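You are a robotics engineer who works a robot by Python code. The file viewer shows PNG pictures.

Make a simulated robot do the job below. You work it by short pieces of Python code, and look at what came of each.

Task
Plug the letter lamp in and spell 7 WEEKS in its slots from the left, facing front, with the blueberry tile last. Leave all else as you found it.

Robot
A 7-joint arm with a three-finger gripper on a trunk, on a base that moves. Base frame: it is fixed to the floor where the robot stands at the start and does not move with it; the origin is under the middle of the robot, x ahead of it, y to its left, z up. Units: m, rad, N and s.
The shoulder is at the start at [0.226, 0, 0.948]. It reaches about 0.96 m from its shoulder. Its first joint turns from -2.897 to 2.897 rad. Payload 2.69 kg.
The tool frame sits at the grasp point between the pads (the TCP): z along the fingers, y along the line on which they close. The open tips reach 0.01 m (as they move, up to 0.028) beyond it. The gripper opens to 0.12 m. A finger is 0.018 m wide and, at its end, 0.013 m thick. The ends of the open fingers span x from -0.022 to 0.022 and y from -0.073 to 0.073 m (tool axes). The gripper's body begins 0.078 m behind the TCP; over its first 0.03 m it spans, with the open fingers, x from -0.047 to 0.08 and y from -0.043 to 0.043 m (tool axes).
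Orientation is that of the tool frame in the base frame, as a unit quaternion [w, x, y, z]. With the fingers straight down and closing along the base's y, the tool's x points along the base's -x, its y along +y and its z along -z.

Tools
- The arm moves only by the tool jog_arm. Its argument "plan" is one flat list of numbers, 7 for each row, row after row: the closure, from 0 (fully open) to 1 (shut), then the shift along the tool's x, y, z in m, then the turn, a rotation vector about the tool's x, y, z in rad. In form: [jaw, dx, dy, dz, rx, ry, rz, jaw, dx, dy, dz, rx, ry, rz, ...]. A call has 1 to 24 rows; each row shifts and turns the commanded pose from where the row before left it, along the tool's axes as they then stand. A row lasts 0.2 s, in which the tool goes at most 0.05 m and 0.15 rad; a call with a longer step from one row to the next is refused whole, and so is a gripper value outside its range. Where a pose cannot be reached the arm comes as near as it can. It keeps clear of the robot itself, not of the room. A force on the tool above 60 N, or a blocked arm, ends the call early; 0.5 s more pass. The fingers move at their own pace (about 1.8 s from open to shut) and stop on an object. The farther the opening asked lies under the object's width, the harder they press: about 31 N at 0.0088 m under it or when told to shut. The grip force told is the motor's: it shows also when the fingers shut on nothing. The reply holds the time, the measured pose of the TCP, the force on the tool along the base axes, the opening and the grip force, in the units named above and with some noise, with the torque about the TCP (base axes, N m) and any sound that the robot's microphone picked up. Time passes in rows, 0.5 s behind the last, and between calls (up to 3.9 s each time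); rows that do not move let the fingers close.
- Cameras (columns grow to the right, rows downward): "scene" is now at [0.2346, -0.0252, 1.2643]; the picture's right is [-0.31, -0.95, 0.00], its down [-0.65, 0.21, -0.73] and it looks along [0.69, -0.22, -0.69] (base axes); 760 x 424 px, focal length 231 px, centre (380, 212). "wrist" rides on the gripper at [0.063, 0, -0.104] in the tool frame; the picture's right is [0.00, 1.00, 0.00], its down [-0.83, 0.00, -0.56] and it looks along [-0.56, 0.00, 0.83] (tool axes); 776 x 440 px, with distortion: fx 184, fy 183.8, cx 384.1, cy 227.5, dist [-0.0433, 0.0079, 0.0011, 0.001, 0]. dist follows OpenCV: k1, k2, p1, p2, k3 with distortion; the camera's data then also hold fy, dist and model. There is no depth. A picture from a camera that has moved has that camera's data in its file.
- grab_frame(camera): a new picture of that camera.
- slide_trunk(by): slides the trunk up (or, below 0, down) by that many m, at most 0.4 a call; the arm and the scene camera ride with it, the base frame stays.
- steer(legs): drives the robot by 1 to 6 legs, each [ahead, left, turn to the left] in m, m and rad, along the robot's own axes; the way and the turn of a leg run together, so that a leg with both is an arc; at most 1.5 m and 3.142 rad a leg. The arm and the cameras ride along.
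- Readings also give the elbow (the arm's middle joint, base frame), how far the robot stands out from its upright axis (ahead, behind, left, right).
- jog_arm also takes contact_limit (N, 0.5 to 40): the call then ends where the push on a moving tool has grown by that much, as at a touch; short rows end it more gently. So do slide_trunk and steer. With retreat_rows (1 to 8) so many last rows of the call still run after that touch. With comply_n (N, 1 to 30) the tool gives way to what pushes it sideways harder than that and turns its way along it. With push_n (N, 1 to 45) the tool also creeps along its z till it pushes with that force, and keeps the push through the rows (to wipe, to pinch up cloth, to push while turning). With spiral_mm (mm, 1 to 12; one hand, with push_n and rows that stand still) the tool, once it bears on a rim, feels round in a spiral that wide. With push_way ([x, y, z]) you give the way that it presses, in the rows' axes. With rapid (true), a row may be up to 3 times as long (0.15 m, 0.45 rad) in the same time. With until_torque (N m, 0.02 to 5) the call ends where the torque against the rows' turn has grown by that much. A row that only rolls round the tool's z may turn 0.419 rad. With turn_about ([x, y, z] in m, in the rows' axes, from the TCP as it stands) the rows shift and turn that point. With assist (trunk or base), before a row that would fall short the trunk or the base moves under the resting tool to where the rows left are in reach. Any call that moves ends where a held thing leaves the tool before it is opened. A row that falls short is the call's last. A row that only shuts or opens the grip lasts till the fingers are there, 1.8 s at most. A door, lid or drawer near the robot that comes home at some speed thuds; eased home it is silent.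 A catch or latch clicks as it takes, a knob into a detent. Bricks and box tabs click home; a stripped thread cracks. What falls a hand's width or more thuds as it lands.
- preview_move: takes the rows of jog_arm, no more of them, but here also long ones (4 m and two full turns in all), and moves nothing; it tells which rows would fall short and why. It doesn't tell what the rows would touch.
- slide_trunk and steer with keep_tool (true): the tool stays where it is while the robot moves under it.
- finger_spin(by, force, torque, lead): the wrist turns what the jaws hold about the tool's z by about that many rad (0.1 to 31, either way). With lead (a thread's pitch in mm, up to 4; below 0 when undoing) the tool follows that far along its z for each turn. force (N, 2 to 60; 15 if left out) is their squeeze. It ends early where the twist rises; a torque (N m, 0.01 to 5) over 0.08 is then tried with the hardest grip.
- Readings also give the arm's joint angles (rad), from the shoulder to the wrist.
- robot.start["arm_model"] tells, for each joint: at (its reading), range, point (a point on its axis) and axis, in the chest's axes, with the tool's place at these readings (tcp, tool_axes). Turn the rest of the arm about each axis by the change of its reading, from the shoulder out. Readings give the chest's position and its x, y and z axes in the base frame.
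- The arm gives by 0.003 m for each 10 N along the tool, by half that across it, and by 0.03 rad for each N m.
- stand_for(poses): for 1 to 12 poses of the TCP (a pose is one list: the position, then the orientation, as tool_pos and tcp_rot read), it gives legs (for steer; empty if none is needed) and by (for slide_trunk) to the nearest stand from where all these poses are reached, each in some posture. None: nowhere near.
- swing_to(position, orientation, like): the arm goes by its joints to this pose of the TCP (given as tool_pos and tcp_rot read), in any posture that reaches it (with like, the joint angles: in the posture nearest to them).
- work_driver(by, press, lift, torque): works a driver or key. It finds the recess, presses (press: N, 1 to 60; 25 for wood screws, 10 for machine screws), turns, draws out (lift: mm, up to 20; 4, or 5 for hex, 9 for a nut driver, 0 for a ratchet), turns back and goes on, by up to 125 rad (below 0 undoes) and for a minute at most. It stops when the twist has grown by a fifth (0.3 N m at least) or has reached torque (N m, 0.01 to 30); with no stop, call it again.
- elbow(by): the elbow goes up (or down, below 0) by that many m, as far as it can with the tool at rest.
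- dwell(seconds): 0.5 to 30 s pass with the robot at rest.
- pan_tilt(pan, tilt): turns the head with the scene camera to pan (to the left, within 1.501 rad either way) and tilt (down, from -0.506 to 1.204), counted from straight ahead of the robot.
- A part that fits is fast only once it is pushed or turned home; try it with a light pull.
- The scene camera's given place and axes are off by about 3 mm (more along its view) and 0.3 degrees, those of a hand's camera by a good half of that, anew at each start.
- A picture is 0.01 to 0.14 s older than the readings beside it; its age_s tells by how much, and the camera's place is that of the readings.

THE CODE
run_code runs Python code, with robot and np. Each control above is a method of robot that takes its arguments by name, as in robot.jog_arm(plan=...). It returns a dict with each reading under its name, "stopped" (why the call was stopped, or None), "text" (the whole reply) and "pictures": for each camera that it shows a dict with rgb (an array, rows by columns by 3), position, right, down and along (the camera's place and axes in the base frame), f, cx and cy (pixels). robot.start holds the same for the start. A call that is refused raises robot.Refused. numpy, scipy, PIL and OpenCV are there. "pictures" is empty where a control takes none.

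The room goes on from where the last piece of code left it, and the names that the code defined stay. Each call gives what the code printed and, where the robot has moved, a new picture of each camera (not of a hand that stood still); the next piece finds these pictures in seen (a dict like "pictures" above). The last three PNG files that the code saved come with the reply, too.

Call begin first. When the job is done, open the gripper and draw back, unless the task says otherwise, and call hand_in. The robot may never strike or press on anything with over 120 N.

Request:
begin()

```text
The code runs in /workdir/runs/start0.
time: 0.0
tool_pos: [0.3896, -0.1611, 1.0893]
tcp_rot: [0.0, 0.0, 1.0, 0.0]
wrist_force: [1.1, 0.3, 0.7]
ft_torque: [0.01, 0.04, 0.02]
grip_width: 0.12
grasp_force: 0.1
joint angles: [-0.531, 2.07, 0.63, 2.028, 0.609, 2.011, 1.155]
elbow: [0.4973, 0.1348, 1.1457]
trunk travel left (down, up): [-0.525, 0.088]
robot x, y, heading: [0.0007, 0.0024, 0.0]
stands out: [0.575, 0.306, 0.306, 0.306]
chest position: [0.1264, -0.0002, 0.9484]
chest axes: [[1.0, 0.0, 0.0], [0.0, 1.0, 0.0], [0.0, 0.0, 1.0]]
head pan, tilt: [-0.311, 0.757]
at 0 s; pictures: scene, wrist
```

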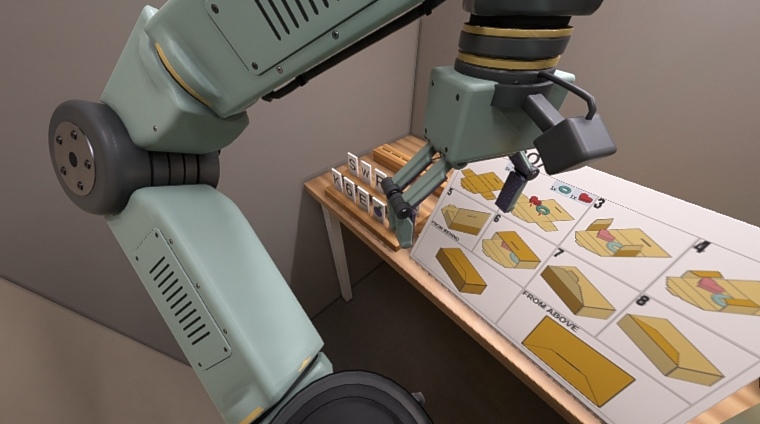

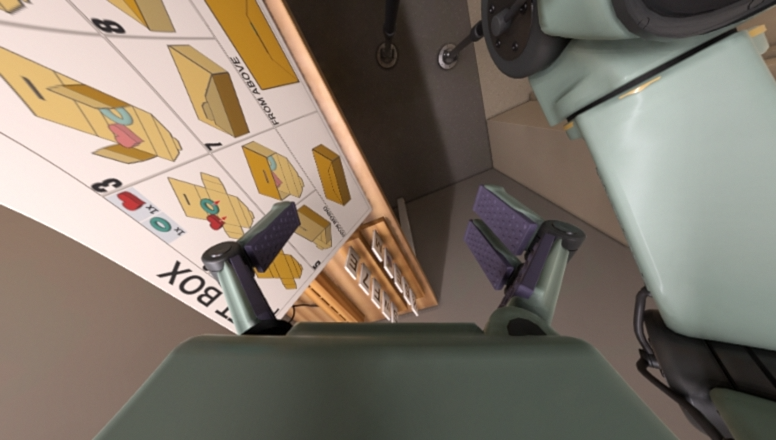

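```python
from PIL import Image
import cv2
print(robot.start.keys())
print(robot.start['arm_model'])
print(robot.start['text'])
def save(p,name,scale=1):
    im=Image.fromarray(p['rgb'])
    if scale!=1: im=im.resize((int(im.width*scale),int(im.height*scale)),Image.LANCZOS)
    im.save(name)
ims=[]
for i,(pan,tilt) in enumerate([(-1.2,0.5),(-0.6,0.4),(0.3,0.4),(1.2,0.4)]):
    r=robot.pan_tilt(pan=pan,tilt=tilt)
    p=robot.grab_frame(camera='scene')['pictures']['scene']
    ims.append(p['rgb'])
Image.fromarray(np.vstack([np.hstack(ims[:2]),np.hstack(ims[2:])])).save('pano.png')
print(r['text'])
print({k:v for k,v in p.items() if k!='rgb'})
```

```text
dict_keys(['stopped', 'text', 'time', 'tool_pos', 'tcp_rot', 'wrist_force', 'ft_torque', 'grip_width', 'grasp_force', 'joint angles', 'elbow', 'trunk travel left (down, up)', 'robot x, y, heading', 'stands out', 'chest position', 'chest axes', 'head pan, tilt', 'pictures', 'arm_model'])
{'at': [-0.53093, 2.06926, 0.63006, 2.02825, 0.60895, 2.00992, 1.15558], 'range': [[-2.86234, 2.86234], [-1.15192, 2.16421], [-2.56563, 2.56563], [0.03491, 2.56563], [-2.86234, 2.86234], [-2.00713, 2.00713], [-3.00197, 3.00197]], 'point': [[0.1, 0.0, 0.1], [0.1, 0.0, 0.0], [0.1818, 0.048, 0.0516], [0.3714, 0.1353, 0.1971], [0.3527, 0.043, 0.2723], [0.2632, -0.1596, 0.3765], [0.2632, -0.1596, 0.3065]], 'axis': [[0.0, 0.0, -1.0], [0.5063, -0.8623, 0.0], [0.7574, 0.4447, 0.478], [0.652, -0.5542, -0.5175], [-0.3657, -0.8277, 0.4256], [0.9147, -0.4041, 0.0001], [0.0, -0.0005, -1.0]], 'slides': [False, False, False, False, False, False, False], 'tcp': [0.2632, -0.1597, 0.1411], 'tool_axes': [[-1.0, 0.0008, 0.0], [0.0008, 1.0, -0.0005], [0.0, -0.0005, -1.0]]}
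time: 0.0
tool_pos: [0.3896, -0.1611, 1.0893]
tcp_rot: [0.0, 0.0, 1.0, 0.0]
wrist_force: [1.1, 0.3, 0.7]
ft_torque: [0.01, 0.04, 0.02]
grip_width: 0.12
grasp_force: 0.1
joint angles: [-0.531, 2.07, 0.63, 2.028, 0.609, 2.011, 1.155]
elbow: [0.4973, 0.1348, 1.1457]
trunk travel left (down, up): [-0.525, 0.088]
robot x, y, heading: [0.0007, 0.0024, 0.0]
stands out: [0.575, 0.306, 0.306, 0.306]
chest position: [0.1264, -0.0002, 0.9484]
chest axes: [[1.0, 0.0, 0.0], [0.0, 1.0, 0.0], [0.0, 0.0, 1.0]]
head pan, tilt: [-0.311, 0.757]
time: 6.2
tool_pos: [0.3896, -0.1611, 1.0893]
tcp_rot: [0.0, 0.0, 1.0, 0.0]
wrist_force: [-0.6, -0.1, 0.0]
ft_torque: [0.04, -0.03, 0.01]
grip_width: 0.12
grasp_force: 0.0
joint angles: [-0.531, 2.07, 0.63, 2.028, 0.609, 2.011, 1.155]
elbow: [0.4973, 0.1348, 1.1457]
trunk travel left (down, up): [-0.525, 0.088]
robot x, y, heading: [0.0007, 0.0024, 0.0]
stands out: [0.575, 0.306, 0.306, 0.306]
chest position: [0.1264, -0.0002, 0.9484]
chest axes: [[1.0, 0.0, 0.0], [0.0, 1.0, 0.0], [0.0, 0.0, 1.0]]
head pan, tilt: [1.201, 0.4]
{'position': array([0.1895, 0.0864, 1.296 ]), 'right': array([ 0.9322, -0.3619,  0.    ]), 'down': array([-0.141 , -0.3633, -0.9209]), 'along': array([ 0.3333,  0.8585, -0.3897]), 'f': 230.6, 'cx': 380.0, 'cy': 212.0, 'age_s': 0.054}
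at 6 s; pictures: scene, wrist, pano.png
```

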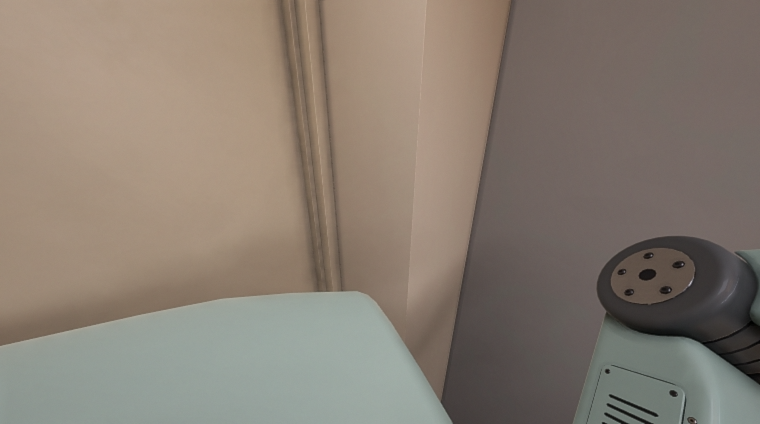

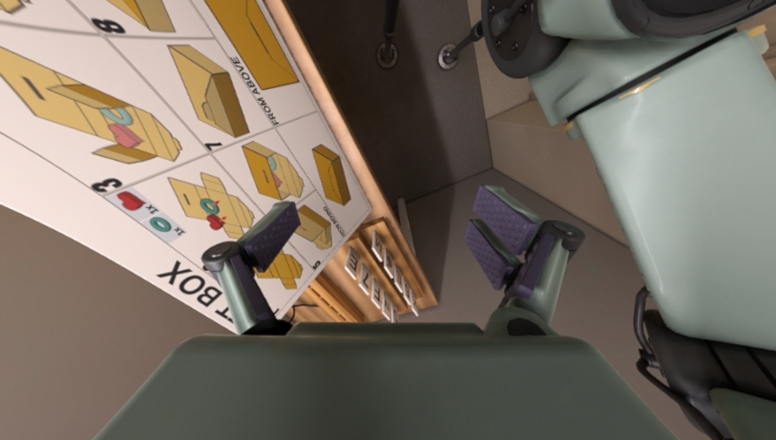

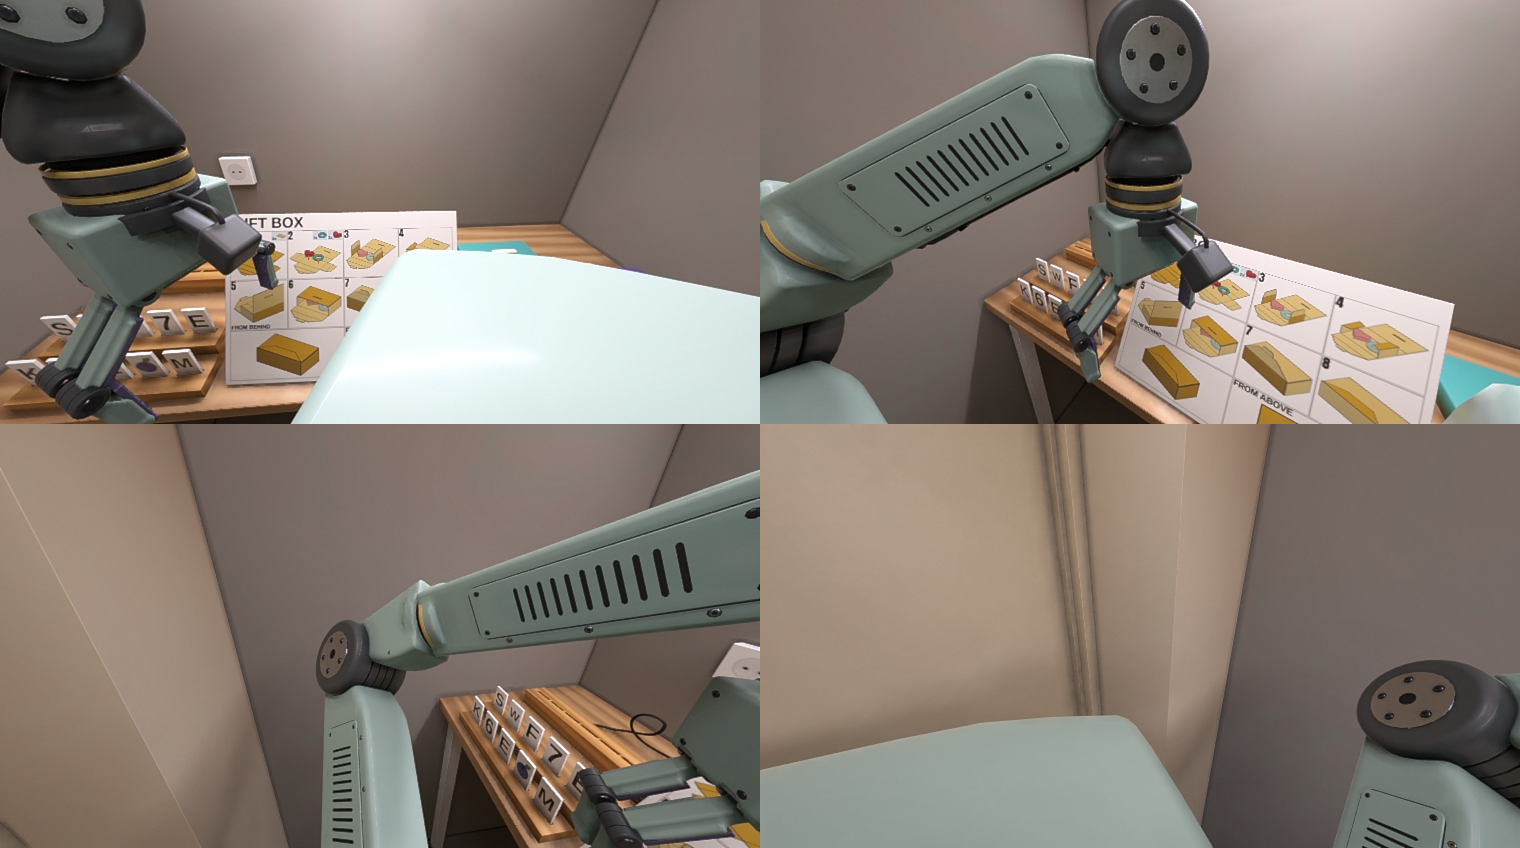

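```python
from scipy.spatial.transform import Rotation as Rot
def q2R(q): return Rot.from_quat([q[1],q[2],q[3],q[0]]).as_matrix()
def R2q(R):
    q=Rot.from_matrix(R).as_quat(); return [q[3],q[0],q[1],q[2]]
def camR(p): return np.stack([p['right'],p['down'],p['along']],1)
def Kof(p):
    return np.array([[p['f'],0,p['cx']],[0,p.get('fy',p['f']),p['cy']],[0,0,1.]])
def dist(p): return np.array(p.get('dist',[0,0,0,0,0]),float)
def ray(p,u,v):
    xy=cv2.undistortPointsIter(np.array([[[u,v]]],float),Kof(p),dist(p),None,None,(3,100,1e-9))[0,0] if hasattr(cv2,'undistortPointsIter') else cv2.undistortPoints(np.array([[[u,v]]],float),Kof(p),dist(p))[0,0]
    d=camR(p)@np.array([xy[0],xy[1],1.]); return np.array(p['position']),d/np.linalg.norm(d)
def proj(p,X):
    X=np.atleast_2d(X); Xc=(X-np.array(p['position']))@camR(p)
    uv,_=cv2.projectPoints(Xc.reshape(-1,1,3),np.zeros(3),np.zeros(3),Kof(p),dist(p))
    return uv.reshape(-1,2)
def onz(p,u,v,z):
    o,d=ray(p,u,v); return o+d*(z-o[2])/d[2]
def tri(obs):
    A=np.zeros((3,3));b=np.zeros(3)
    for p,u,v in obs:
        o,d=ray(p,u,v); M=np.eye(3)-np.outer(d,d); A+=M;b+=M@o
    X=np.linalg.solve(A,b)
    return X,[np.round(proj(p,X)[0]-[u,v],1) for p,u,v in obs]
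def crop(p,box,name,scale=4,grid=True):
    x0,y0,x1,y1=box
    rgb=p['rgb'] if isinstance(p,dict) else p
    im=Image.fromarray(rgb).crop(box).resize(((x1-x0)*scale,(y1-y0)*scale),Image.BICUBIC)
    a=np.array(im)
    if grid:
        st=10 if scale>=6 else 20 if scale>=3 else 50
        for x in range((x0//st+1)*st,x1,st):
            X=int((x-x0+0.5)*scale); cv2.line(a,(X,0),(X,8),(0,255,0),1); cv2.putText(a,str(x),(X-12,20),0,0.4,(0,255,0),1)
        for y in range((y0//st+1)*st,y1,st):
            Y=int((y-y0+0.5)*scale); cv2.line(a,(0,Y),(8,Y),(0,255,0),1); cv2.putText(a,str(y),(10,Y+4),0,0.4,(0,255,0),1)
    if name: Image.fromarray(a).save(name)
    return a
P={}
P['s0']=robot.start['pictures']['scene'];P['w0']=robot.start['pictures']['wrist']
print({k:v for k,v in P['w0'].items() if k!='rgb'})
print(tri([(P['s0'],304.5,184),(P['w0'],439,305)]))
print(tri([(P['s0'],411,257),(P['w0'],373,212)]))
r=robot.pan_tilt(pan=0.0,tilt=0.6)
P['s1']=robot.grab_frame(camera='scene')['pictures']['scene']
save(P['s1'],'a.png',2)
save(P['w0'],'b.png',2)
```

```text
{'position': array([ 0.326 , -0.1598,  1.1945]), 'right': array([-3.1e-03,  1.0e+00, -5.0e-04]), 'down': array([0.8312, 0.0028, 0.5561]), 'along': array([ 0.5561,  0.0013, -0.8312]), 'f': 184.0, 'cx': 384.1, 'cy': 227.5, 'fy': 183.8, 'dist': array([-0.0433,  0.0079,  0.0011,  0.001 ,  0.    ]), 'model': 'radial', 'age_s': 0.029}
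(array([0.8610518 , 0.02018167, 0.83905725]), [array([-0.2, -1.4]), array([-0. , -1.5])])
(array([ 0.51679686, -0.18584197,  0.83261502]), [array([-1.9, -3.4]), array([-0.8, -3.8])])
at 8 s; pictures: scene, wrist, a.png, b.png
```

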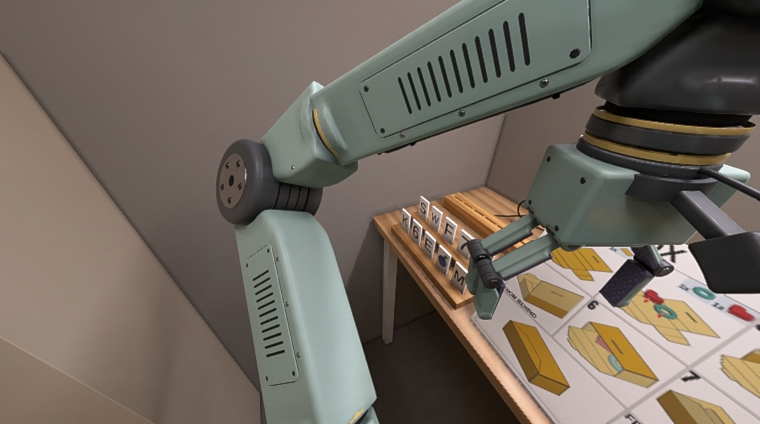

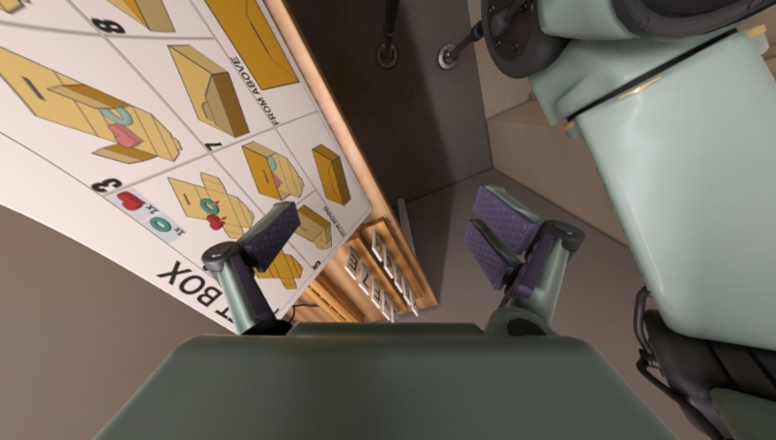

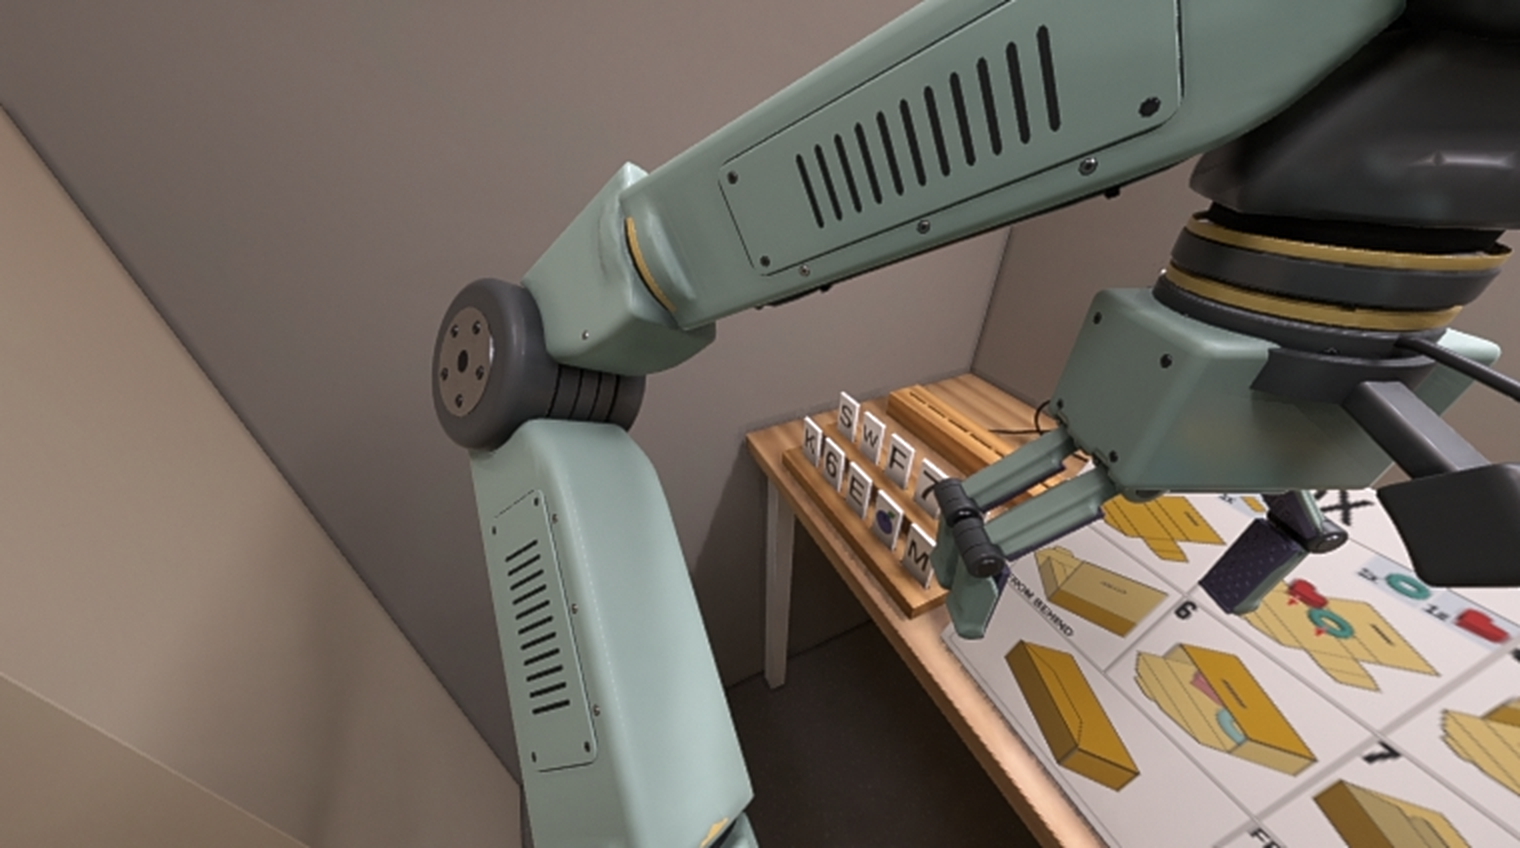

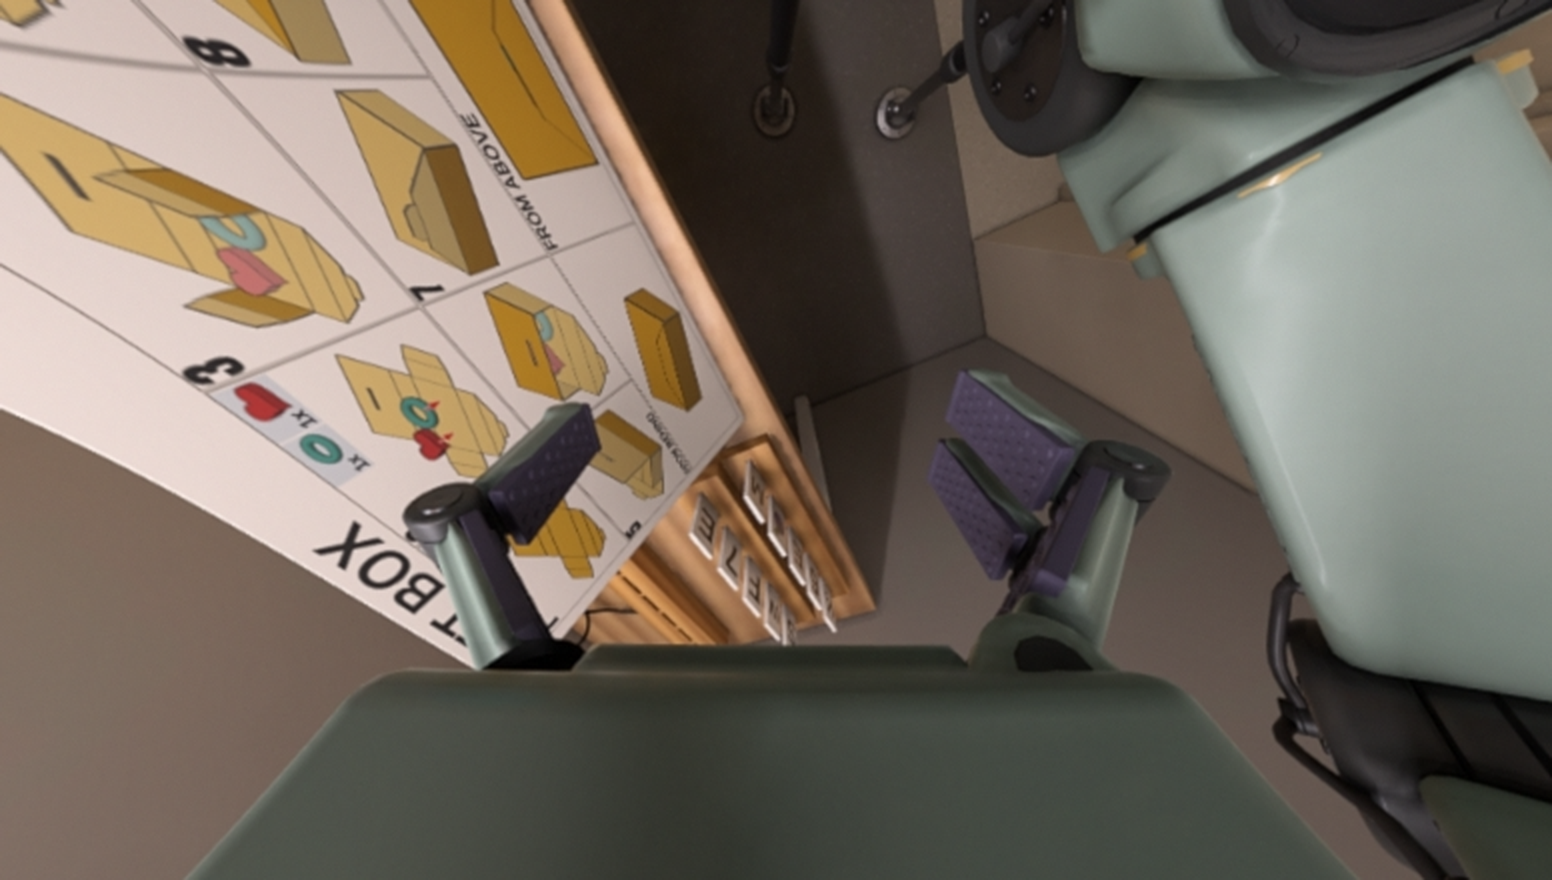

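```python
z=0.835
s1=P['s1'];w0=P['w0'];s0=P['s0']
print('corner FL',onz(s1,373.5,217,z),onz(s0,304.5,184,z),onz(w0,438,304.5,z))
print('edge',onz(s1,522,423,z),onz(s0,570,423,z),onz(w0,283,0,z))
print('corner BL',onz(s1,486,186,z),onz(s0,410,134,z))
print('floor', onz(w0,492,168,0),onz(w0,468,0,0),onz(w0,400,197,0),onz(s1,388,342,0),onz(w0,387,55,0),onz(w0,447,55,0))
print('floor s0',onz(s0,0,277,0),onz(s0,185,363,0),onz(s1,260,395,0))
r=robot.pan_tilt(pan=-0.9,tilt=1.2)
P['s2']=robot.grab_frame(camera='scene')['pictures']['scene']
r=robot.pan_tilt(pan=0.9,tilt=1.2)
P['s3']=robot.grab_frame(camera='scene')['pictures']['scene']
r=robot.pan_tilt(pan=-0.9,tilt=0.4)
P['s4']=robot.grab_frame(camera='scene')['pictures']['scene']
save(P['s2'],'a.png',1.5);save(P['s3'],'b.png',1.5);save(P['s4'],'c.png',2)
```

```text
corner FL [0.86373128 0.02145764 0.835     ] [0.85914221 0.02068655 0.835     ] [0.87247635 0.01981599 0.835     ]
edge [ 0.34841626 -0.20669113  0.835     ] [ 0.18415297 -0.28383373  0.835     ] [ 0.20223595 -0.29517531  0.835     ]
corner BL [ 1.08113219 -0.4324377   0.835     ] [ 1.08393349 -0.43092926  0.835     ]
floor [0.65527139 0.54275399 0.        ] [-0.0850958   0.20629923  0.        ] [ 8.66069667e-01 -4.68292750e-02  2.22044605e-16] [ 0.87489099 -0.04306512  0.        ] [ 0.10490271 -0.14767813  0.        ] [0.102052   0.14697053 0.        ]
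floor s0 [1.66806896 1.96784574 0.        ] [0.80205817 0.75816758 0.        ] [0.6408453  0.54541819 0.        ]
at 14 s; pictures: scene, wrist, a.png, b.png, c.png
```

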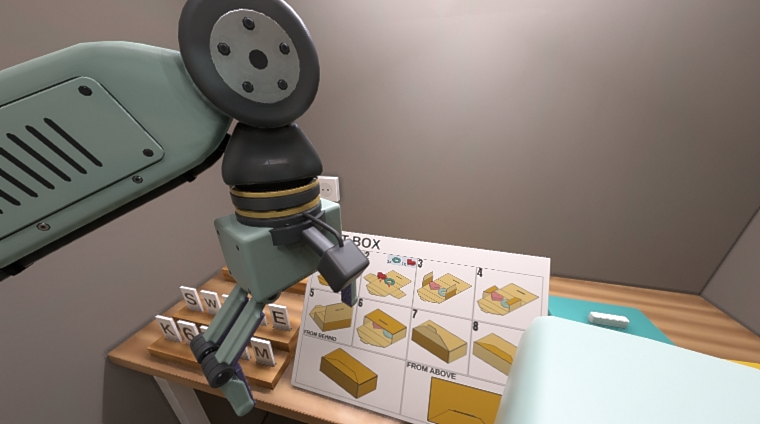

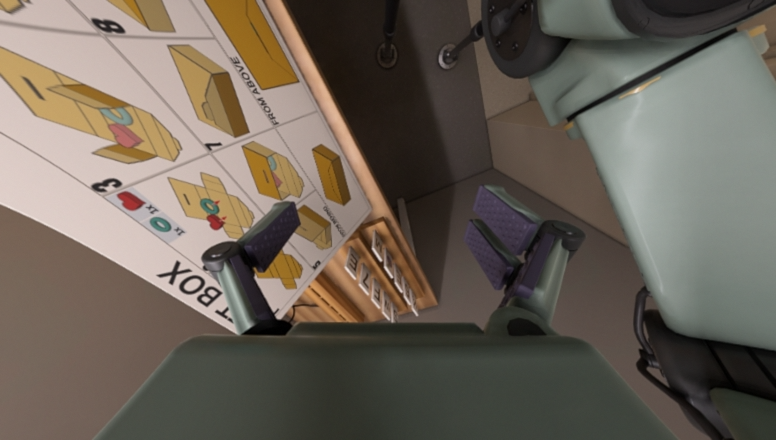

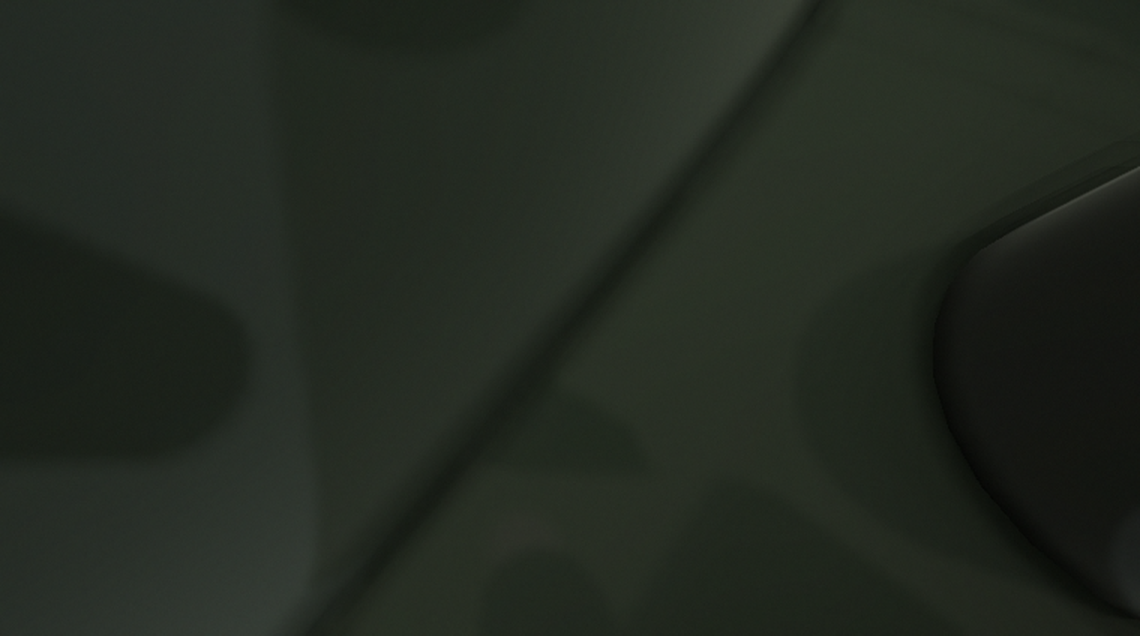

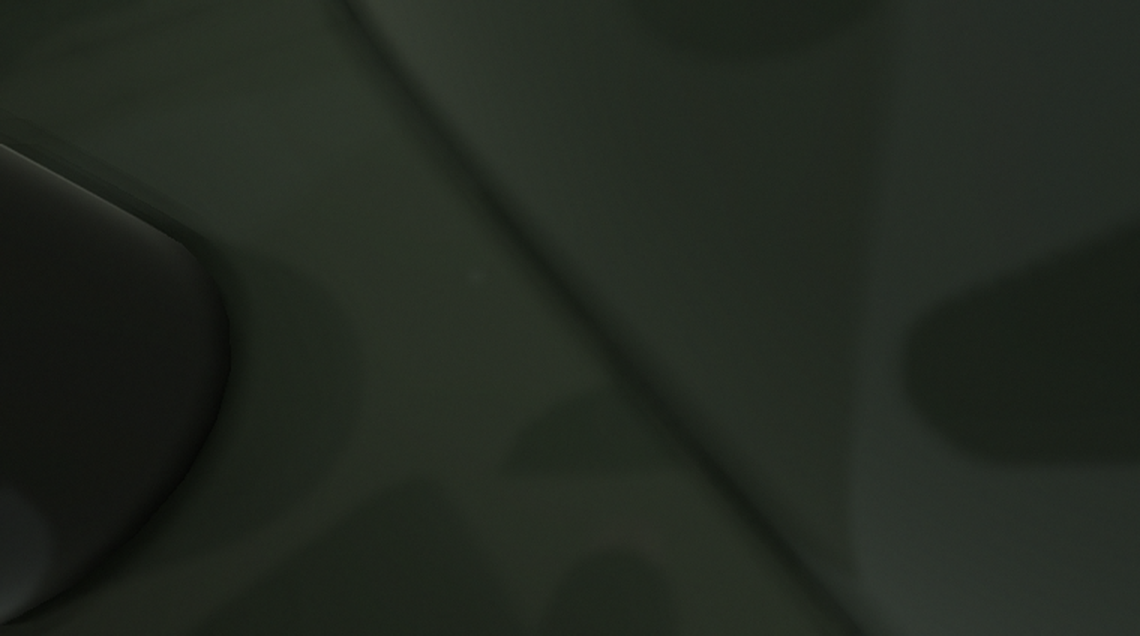

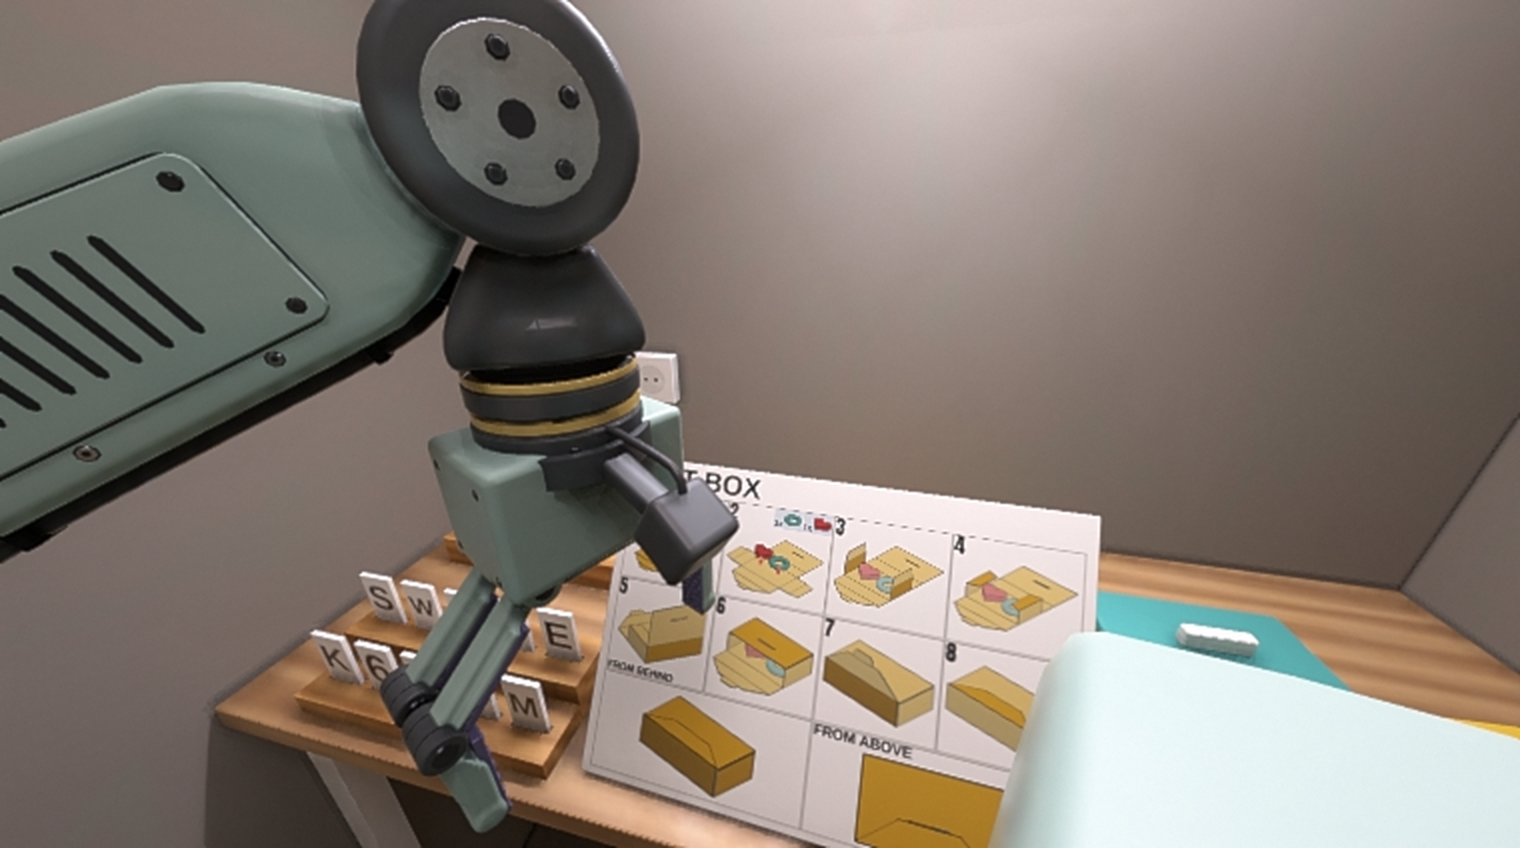

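```python
th=-1.135
Vv=np.array([np.cos(th),np.sin(th),0]);Uu=np.array([np.sin(th),-np.cos(th),0]);O=np.array([0.863,0.021,0])
RT=np.stack([Uu,Vv,[0,0,1.]],1)
def toT(X): return (np.array(X)-O)@RT
def toB(x): return O+RT@np.array(x,float)
def onv(p,u,v,vv):
    o,d=ray(p,u,v); o=toT(o);d=d@RT; return o+d*(vv-o[1])/d[1]
np.set_printoptions(precision=4,suppress=True)
s4=P['s4']
print(toT(onz(s4,108,355,z)),toT(onz(s4,700,295,z)),toT(onz(s4,292,385,z)),toT(onz(s4,405,422,z)))
print('socket',onv(s4,325,189,0.5))
# board: grid point between 2/3 top
X,e=tri([(s4,417.5,258),(w0,95,190),(s0,594,197)]);print(toT(X),e)
for vv in (0.15,0.2,0.25): print(onv(s4,550,258,vv))
print('tool',toT(r['tool_pos']),'elbow',toT(r['elbow']),'base',toT([0,0,0]))
```

```text
[ 0.0003 -0.0032  0.835 ] [1.376  0.5057 0.835 ] [0.4067 0.0347 0.835 ] [0.6179 0.0279 0.835 ]
socket [0.2702 0.5    1.064 ]
[0.6114 0.161  1.0636] [array([-0.5, -0.3]), array([ 8. , -1.3]), array([ 3.1, -1.3])]
[0.8058 0.15   1.1008]
[0.832  0.2    1.0721]
[0.8581 0.25   1.0433]
tool [ 0.506  -0.0348  1.0893] elbow [ 0.2835 -0.2575  1.1457] base [ 0.7912 -0.3453  0.    ]
at 14 s; pictures: none, as the robot has not moved
```

```python
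for uv in [(492,168),(487,120),(530,100),(468,0)]: print(uv,toT(onz(w0,*uv,0)))
r=robot.slide_trunk(by=0.08);print(r['text'])
ims=[]
for i,(pan,tilt) in enumerate([(0.6,0.75),(1.5,0.6),(1.5,0.0),(-1.5,0.3)]):
    r=robot.pan_tilt(pan=pan,tilt=tilt)
    p=robot.grab_frame(camera='scene')['pictures']['scene'];P['t%d'%i]=p
    ims.append(p['rgb'])
Image.fromarray(np.vstack([np.hstack(ims[:2]),np.hstack(ims[2:])])).save('pano.png')
```

```text
(492, 168) [-0.0319 -0.5607  0.    ]
(487, 120) [ 0.2647 -0.5717  0.    ]
(530, 100) [ 0.269  -0.8059  0.    ]
(468, 0) [ 0.7813 -0.5682  0.    ]
time: 15.5
tool_pos: [0.3906, -0.1596, 1.1699]
tcp_rot: [0.0, 0.0, 1.0, 0.0]
wrist_force: [0.4, -0.3, 0.1]
ft_torque: [-0.04, -0.02, 0.0]
grip_width: 0.12
grasp_force: 0.1
joint angles: [-0.531, 2.068, 0.63, 2.028, 0.609, 2.011, 1.155]
elbow: [0.4988, 0.1362, 1.2242]
trunk travel left (down, up): [-0.605, 0.008]
robot x, y, heading: [0.0007, 0.0024, 0.0]
stands out: [0.575, 0.306, 0.306, 0.306]
chest position: [0.1256, -0.0015, 1.0282]
chest axes: [[1.0, 0.0, -0.0001], [0.0, 1.0, 0.0], [0.0001, 0.0, 1.0]]
head pan, tilt: [-0.899, 0.398]
at 24 s; pictures: scene, wrist, pano.png
```

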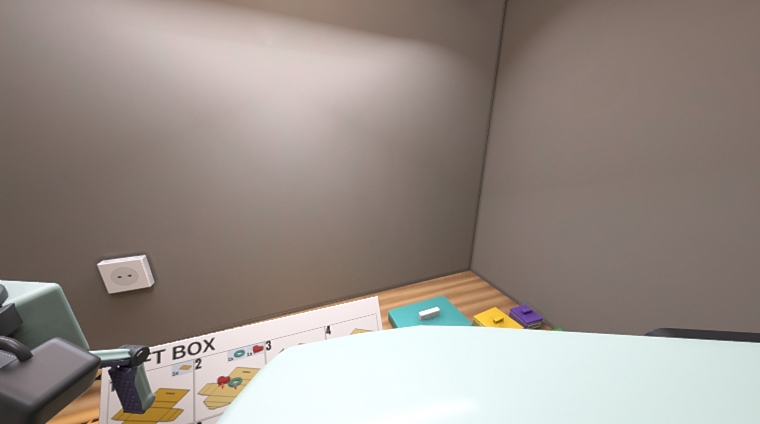

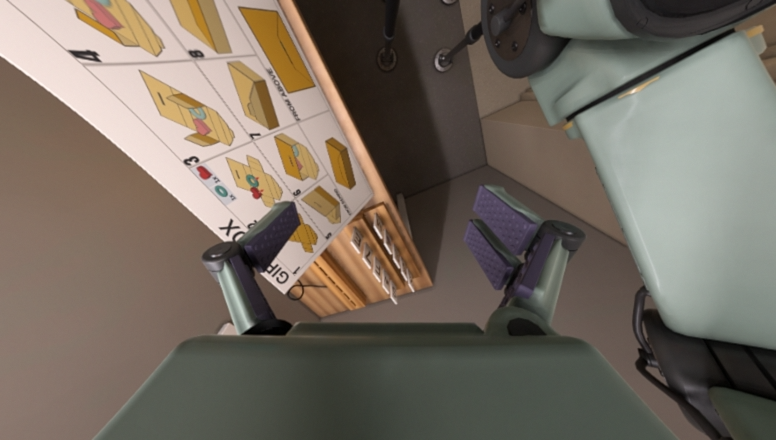

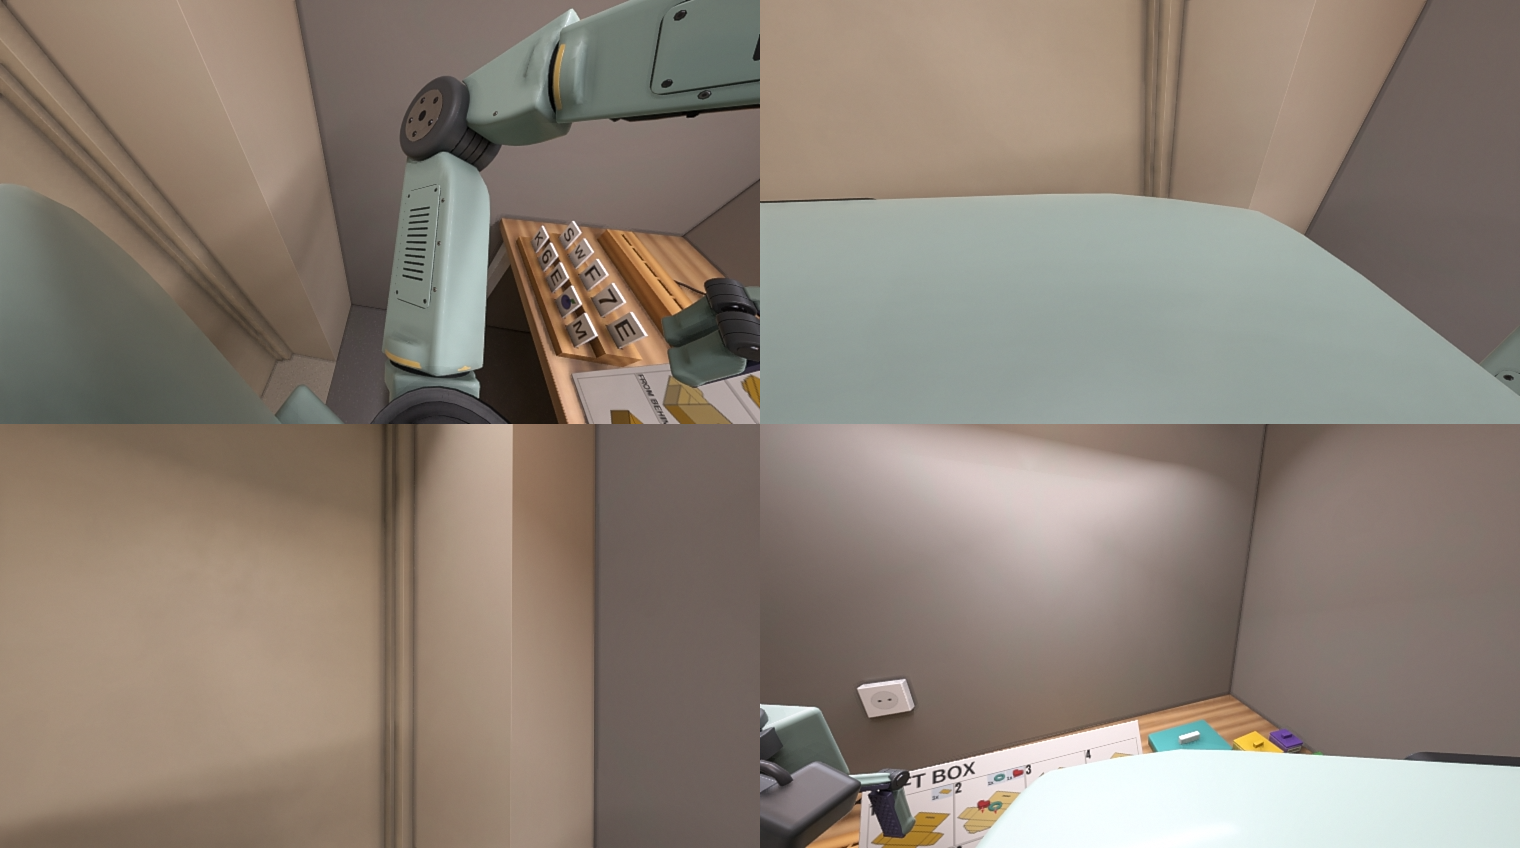

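```python
tgt=toB([0.60,-0.37,0]);print(tgt)
r=robot.steer(legs=[[float(tgt[0]),float(tgt[1]),0.0],[0,0,-0.55]]);print(r['text'])
r=robot.pan_tilt(pan=0.0,tilt=0.6)
print('tool',toT(r['tool_pos']),'elbow',toT(r['elbow']))
```

```text
[0.1629 0.1031 0.    ]
time: 26.6
tool_pos: [0.4228, -0.2272, 1.1695]
tcp_rot: [0.0, 0.261, 0.965, 0.001]
wrist_force: [-0.8, -1.0, 0.6]
ft_torque: [-0.02, 0.01, 0.02]
grip_width: 0.12
grasp_force: 0.1
joint angles: [-0.529, 2.07, 0.63, 2.026, 0.609, 2.012, 1.155]
elbow: [0.6647, -0.0259, 1.2215]
trunk travel left (down, up): [-0.605, 0.008]
robot x, y, heading: [0.1651, 0.1089, -0.527]
stands out: [0.575, 0.306, 0.306, 0.306]
chest position: [0.2769, 0.0431, 1.0279]
chest axes: [[0.8643, -0.5029, 0.0], [0.5029, 0.8643, 0.0], [0.0, 0.0, 1.0]]
head pan, tilt: [-1.499, 0.3]
tool [0.5032 0.0391 1.1695] elbow [ 0.1988 -0.0434  1.2246]
at 29 s; pictures: scene, wrist
```

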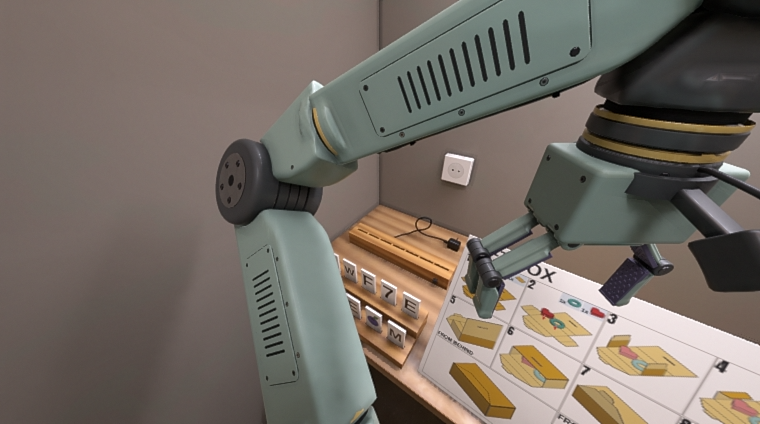

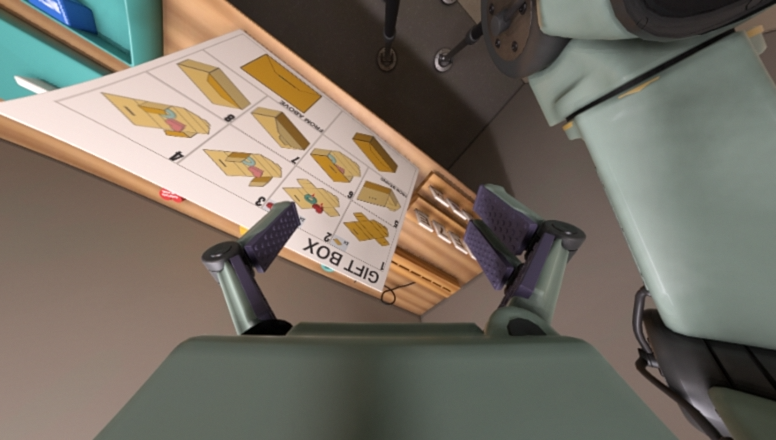

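```python
P['s5']=seen['scene']
AM=robot.start['arm_model']
def fk(q,rr):
    pts=[np.array(x,float) for x in AM['point']];ax=[np.array(x,float) for x in AM['axis']]
    R=np.eye(3);t=np.zeros(3);out=[]
    for i in range(7):
        out.append(R@pts[i]+t)
        Ri=Rot.from_rotvec(ax[i]/np.linalg.norm(ax[i])*(q[i]-AM['at'][i])).as_matrix()
        t=t+R@(pts[i]-Ri@pts[i]);R=R@Ri
    tcp=R@np.array(AM['tcp'])+t;Rt=R@np.array(AM['tool_axes']).T
    C=np.array(rr['chest axes']).T;c=np.array(rr['chest position'])
    return [toT(c+C@x) for x in out],toT(c+C@tcp),RT.T@C@Rt
ST={'r':r,'jaw':0.0}
def pose(rr=None):
    rr=rr or ST['r']; return toT(rr['tool_pos']),RT.T@q2R(rr['tcp_rot'])
def rep(rr=None):
    rr=rr or ST['r'];p,R=pose(rr)
    print('t',rr['time'],'stop',rr['stopped'],'| p',p,'x',R[:,0].round(3),'z',R[:,2].round(3),'| F',(np.array(rr['wrist_force'])@RT).round(1),'T',(np.array(rr['ft_torque'])@RT).round(2),'w',rr['grip_width'],'g',rr['grasp_force'],'| elb',toT(rr['elbow']).round(2),'q',rr['joint angles'])
    for l in rr['text'].split('\n'):
        if l.split(':')[0] not in ('time','tool_pos','tcp_rot','wrist_force','ft_torque','grip_width','grasp_force','joint angles','elbow','trunk travel left (down, up)','robot x, y, heading','stands out','chest position','chest axes','head pan, tilt'): print('   >',l)
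def rows_to(p0,R0,p1,R1,jaw,step=0.03,astep=0.12):
    rv=Rot.from_matrix(R0.T@R1).as_rotvec()
    n=max(1,int(np.ceil(max(np.linalg.norm(p1-p0)/step,np.linalg.norm(rv)/astep))))
    rows=[];R=R0.copy()
    for i in range(n):
        d=R.T@((p1-p0)/n);rows.append([jaw,*d,*(rv/n)]);R=R@Rot.from_rotvec(rv/n).as_matrix()
    return rows
def flat(rows): return [float(x) for rw in rows for x in rw]
def jog(rows,**k):
    for i in range(0,len(rows),24):
        rr=robot.jog_arm(plan=flat(rows[i:i+24]),**k);ST['r']=rr;ST['jaw']=rows[min(i+23,len(rows)-1)][0]
        if rr['stopped']: break
    return rr
def go(p1=None,R1=None,jaw=None,step=0.03,astep=0.12,quiet=False,**k):
    p0,R0=pose(); p1=p0 if p1 is None else np.array(p1,float);R1=R0 if R1 is None else R1
    rr=jog(rows_to(p0,R0,p1,R1,ST['jaw'] if jaw is None else jaw,step,astep),**k)
    if not quiet or rr['stopped']: rep()
    return rr
def prev(*wps):
    p0,R0=pose();rows=[]
    for p1,R1 in wps:
        p1=np.array(p1,float);rows+=rows_to(p0,R0,p1,R1,ST['jaw'],0.1,0.3);p0,R0=p1,R1
    rr=robot.preview_move(plan=flat(rows));print(len(rows),rr['text'])
def Rxz(x,zz):
    zz=np.array(zz,float);zz/=np.linalg.norm(zz);x=np.array(x,float);x-=zz*(x@zz);x/=np.linalg.norm(x)
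    return np.stack([x,np.cross(zz,x),zz],1)
def shot(name,cam='wrist'):
    P[name]=robot.grab_frame(camera=cam)['pictures'][cam];return P[name]
rep();print(fk(r['joint angles'],r))
Rf=Rxz([0,-1,0],[0,0,-1])
prev(([0.27,0.1,1.17],Rf),([0.24,0.2,1.05],Rf))
crop(P['s5'],(330,130,500,300),'a.png',6);
```

```text
t 28.6 stop None | p [0.5032 0.0391 1.1695] x [ 0.57  -0.822  0.   ] z [ 0.  0. -1.] | F [-0.1 -0.5 -0.2] T [-0.01  0.   -0.04] w 0.12 g 0.1 | elb [ 0.2  -0.04  1.22] q [-0.531, 2.068, 0.63, 2.026, 0.609, 2.012, 1.155]
([array([ 0.4646, -0.1856,  1.1279]), array([ 0.4646, -0.1856,  1.0279]), array([ 0.3784, -0.1459,  1.0794]), array([ 0.1981, -0.0403,  1.2246]), array([ 0.2842, -0.0027,  1.3001]), array([0.5012, 0.0402, 1.4049]), array([0.5013, 0.0401, 1.3349])], array([0.5015, 0.04  , 1.1695]), array([[ 0.573 , -0.8195,  0.0014],
       [-0.8195, -0.573 , -0.0007],
       [ 0.0014, -0.0008, -1.    ]]))
5 every row is in reach
at 29 s; pictures: scene, wrist, a.png
```

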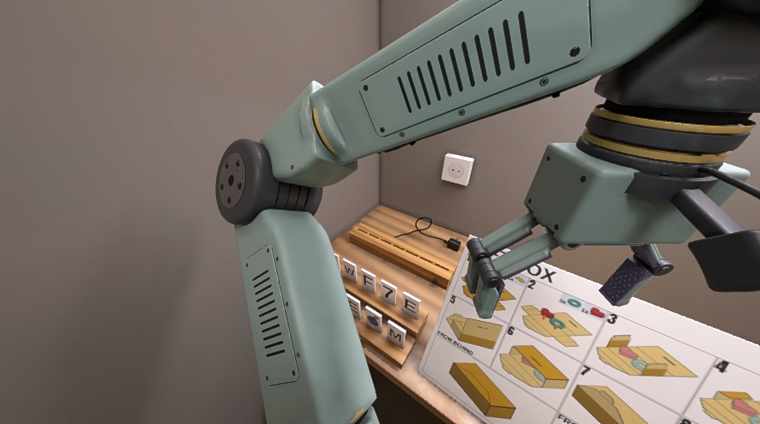

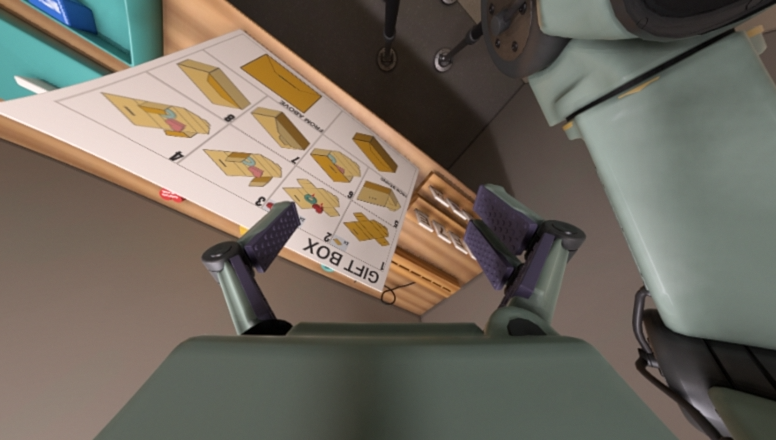

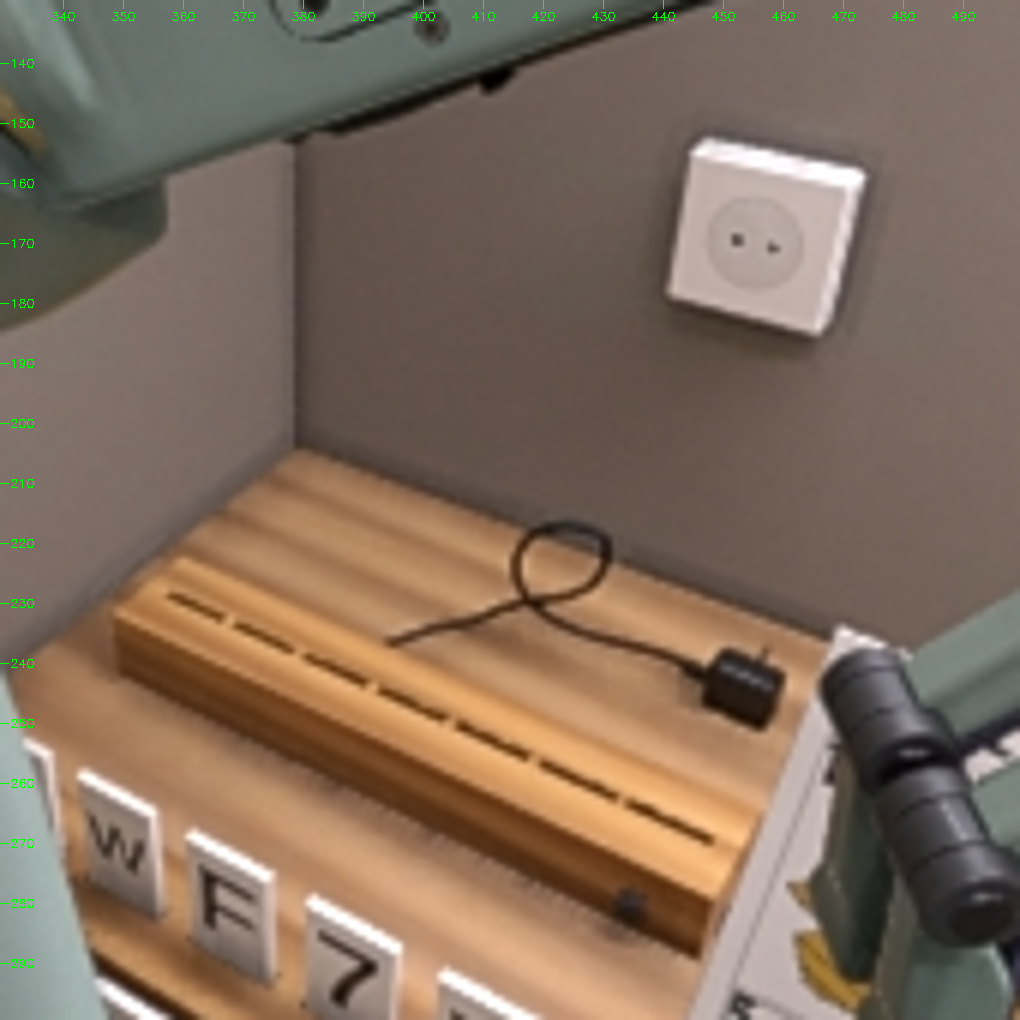

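```python
go([0.38,0.10,1.17],Rf)
go([0.27,0.14,1.15],Rf)
```

```text
t 30.9 stop None | p [0.3797 0.1007 1.1716] x [ 0.003 -1.    -0.002] z [-0.004  0.002 -1.   ] | F [ 0.6 -0.5 -0.5] T [ 0.04 -0.02  0.03] w 0.12 g 0.2 | elb [ 0.17 -0.13  1.23] q [-0.867, 2.096, 0.792, 1.874, 0.756, 2.016, 2.328]
   > joints allow a turn about the tool's z of: [0.524, -5.411]
t 32.1 stop None | p [0.2698 0.1365 1.1493] x [ 0.002 -1.     0.007] z [ 0.004 -0.007 -1.   ] | F [-0.9 -0.2  0.9] T [-0.01  0.04 -0.01] w 0.12 g 0.0 | elb [ 0.15 -0.16  1.21] q [-0.965, 2.053, 0.967, 1.73, 0.929, 2.011, 2.681]
   > joints allow a turn about the tool's z of: [0.175, -5.76]
at 32 s; pictures: scene, wrist
```

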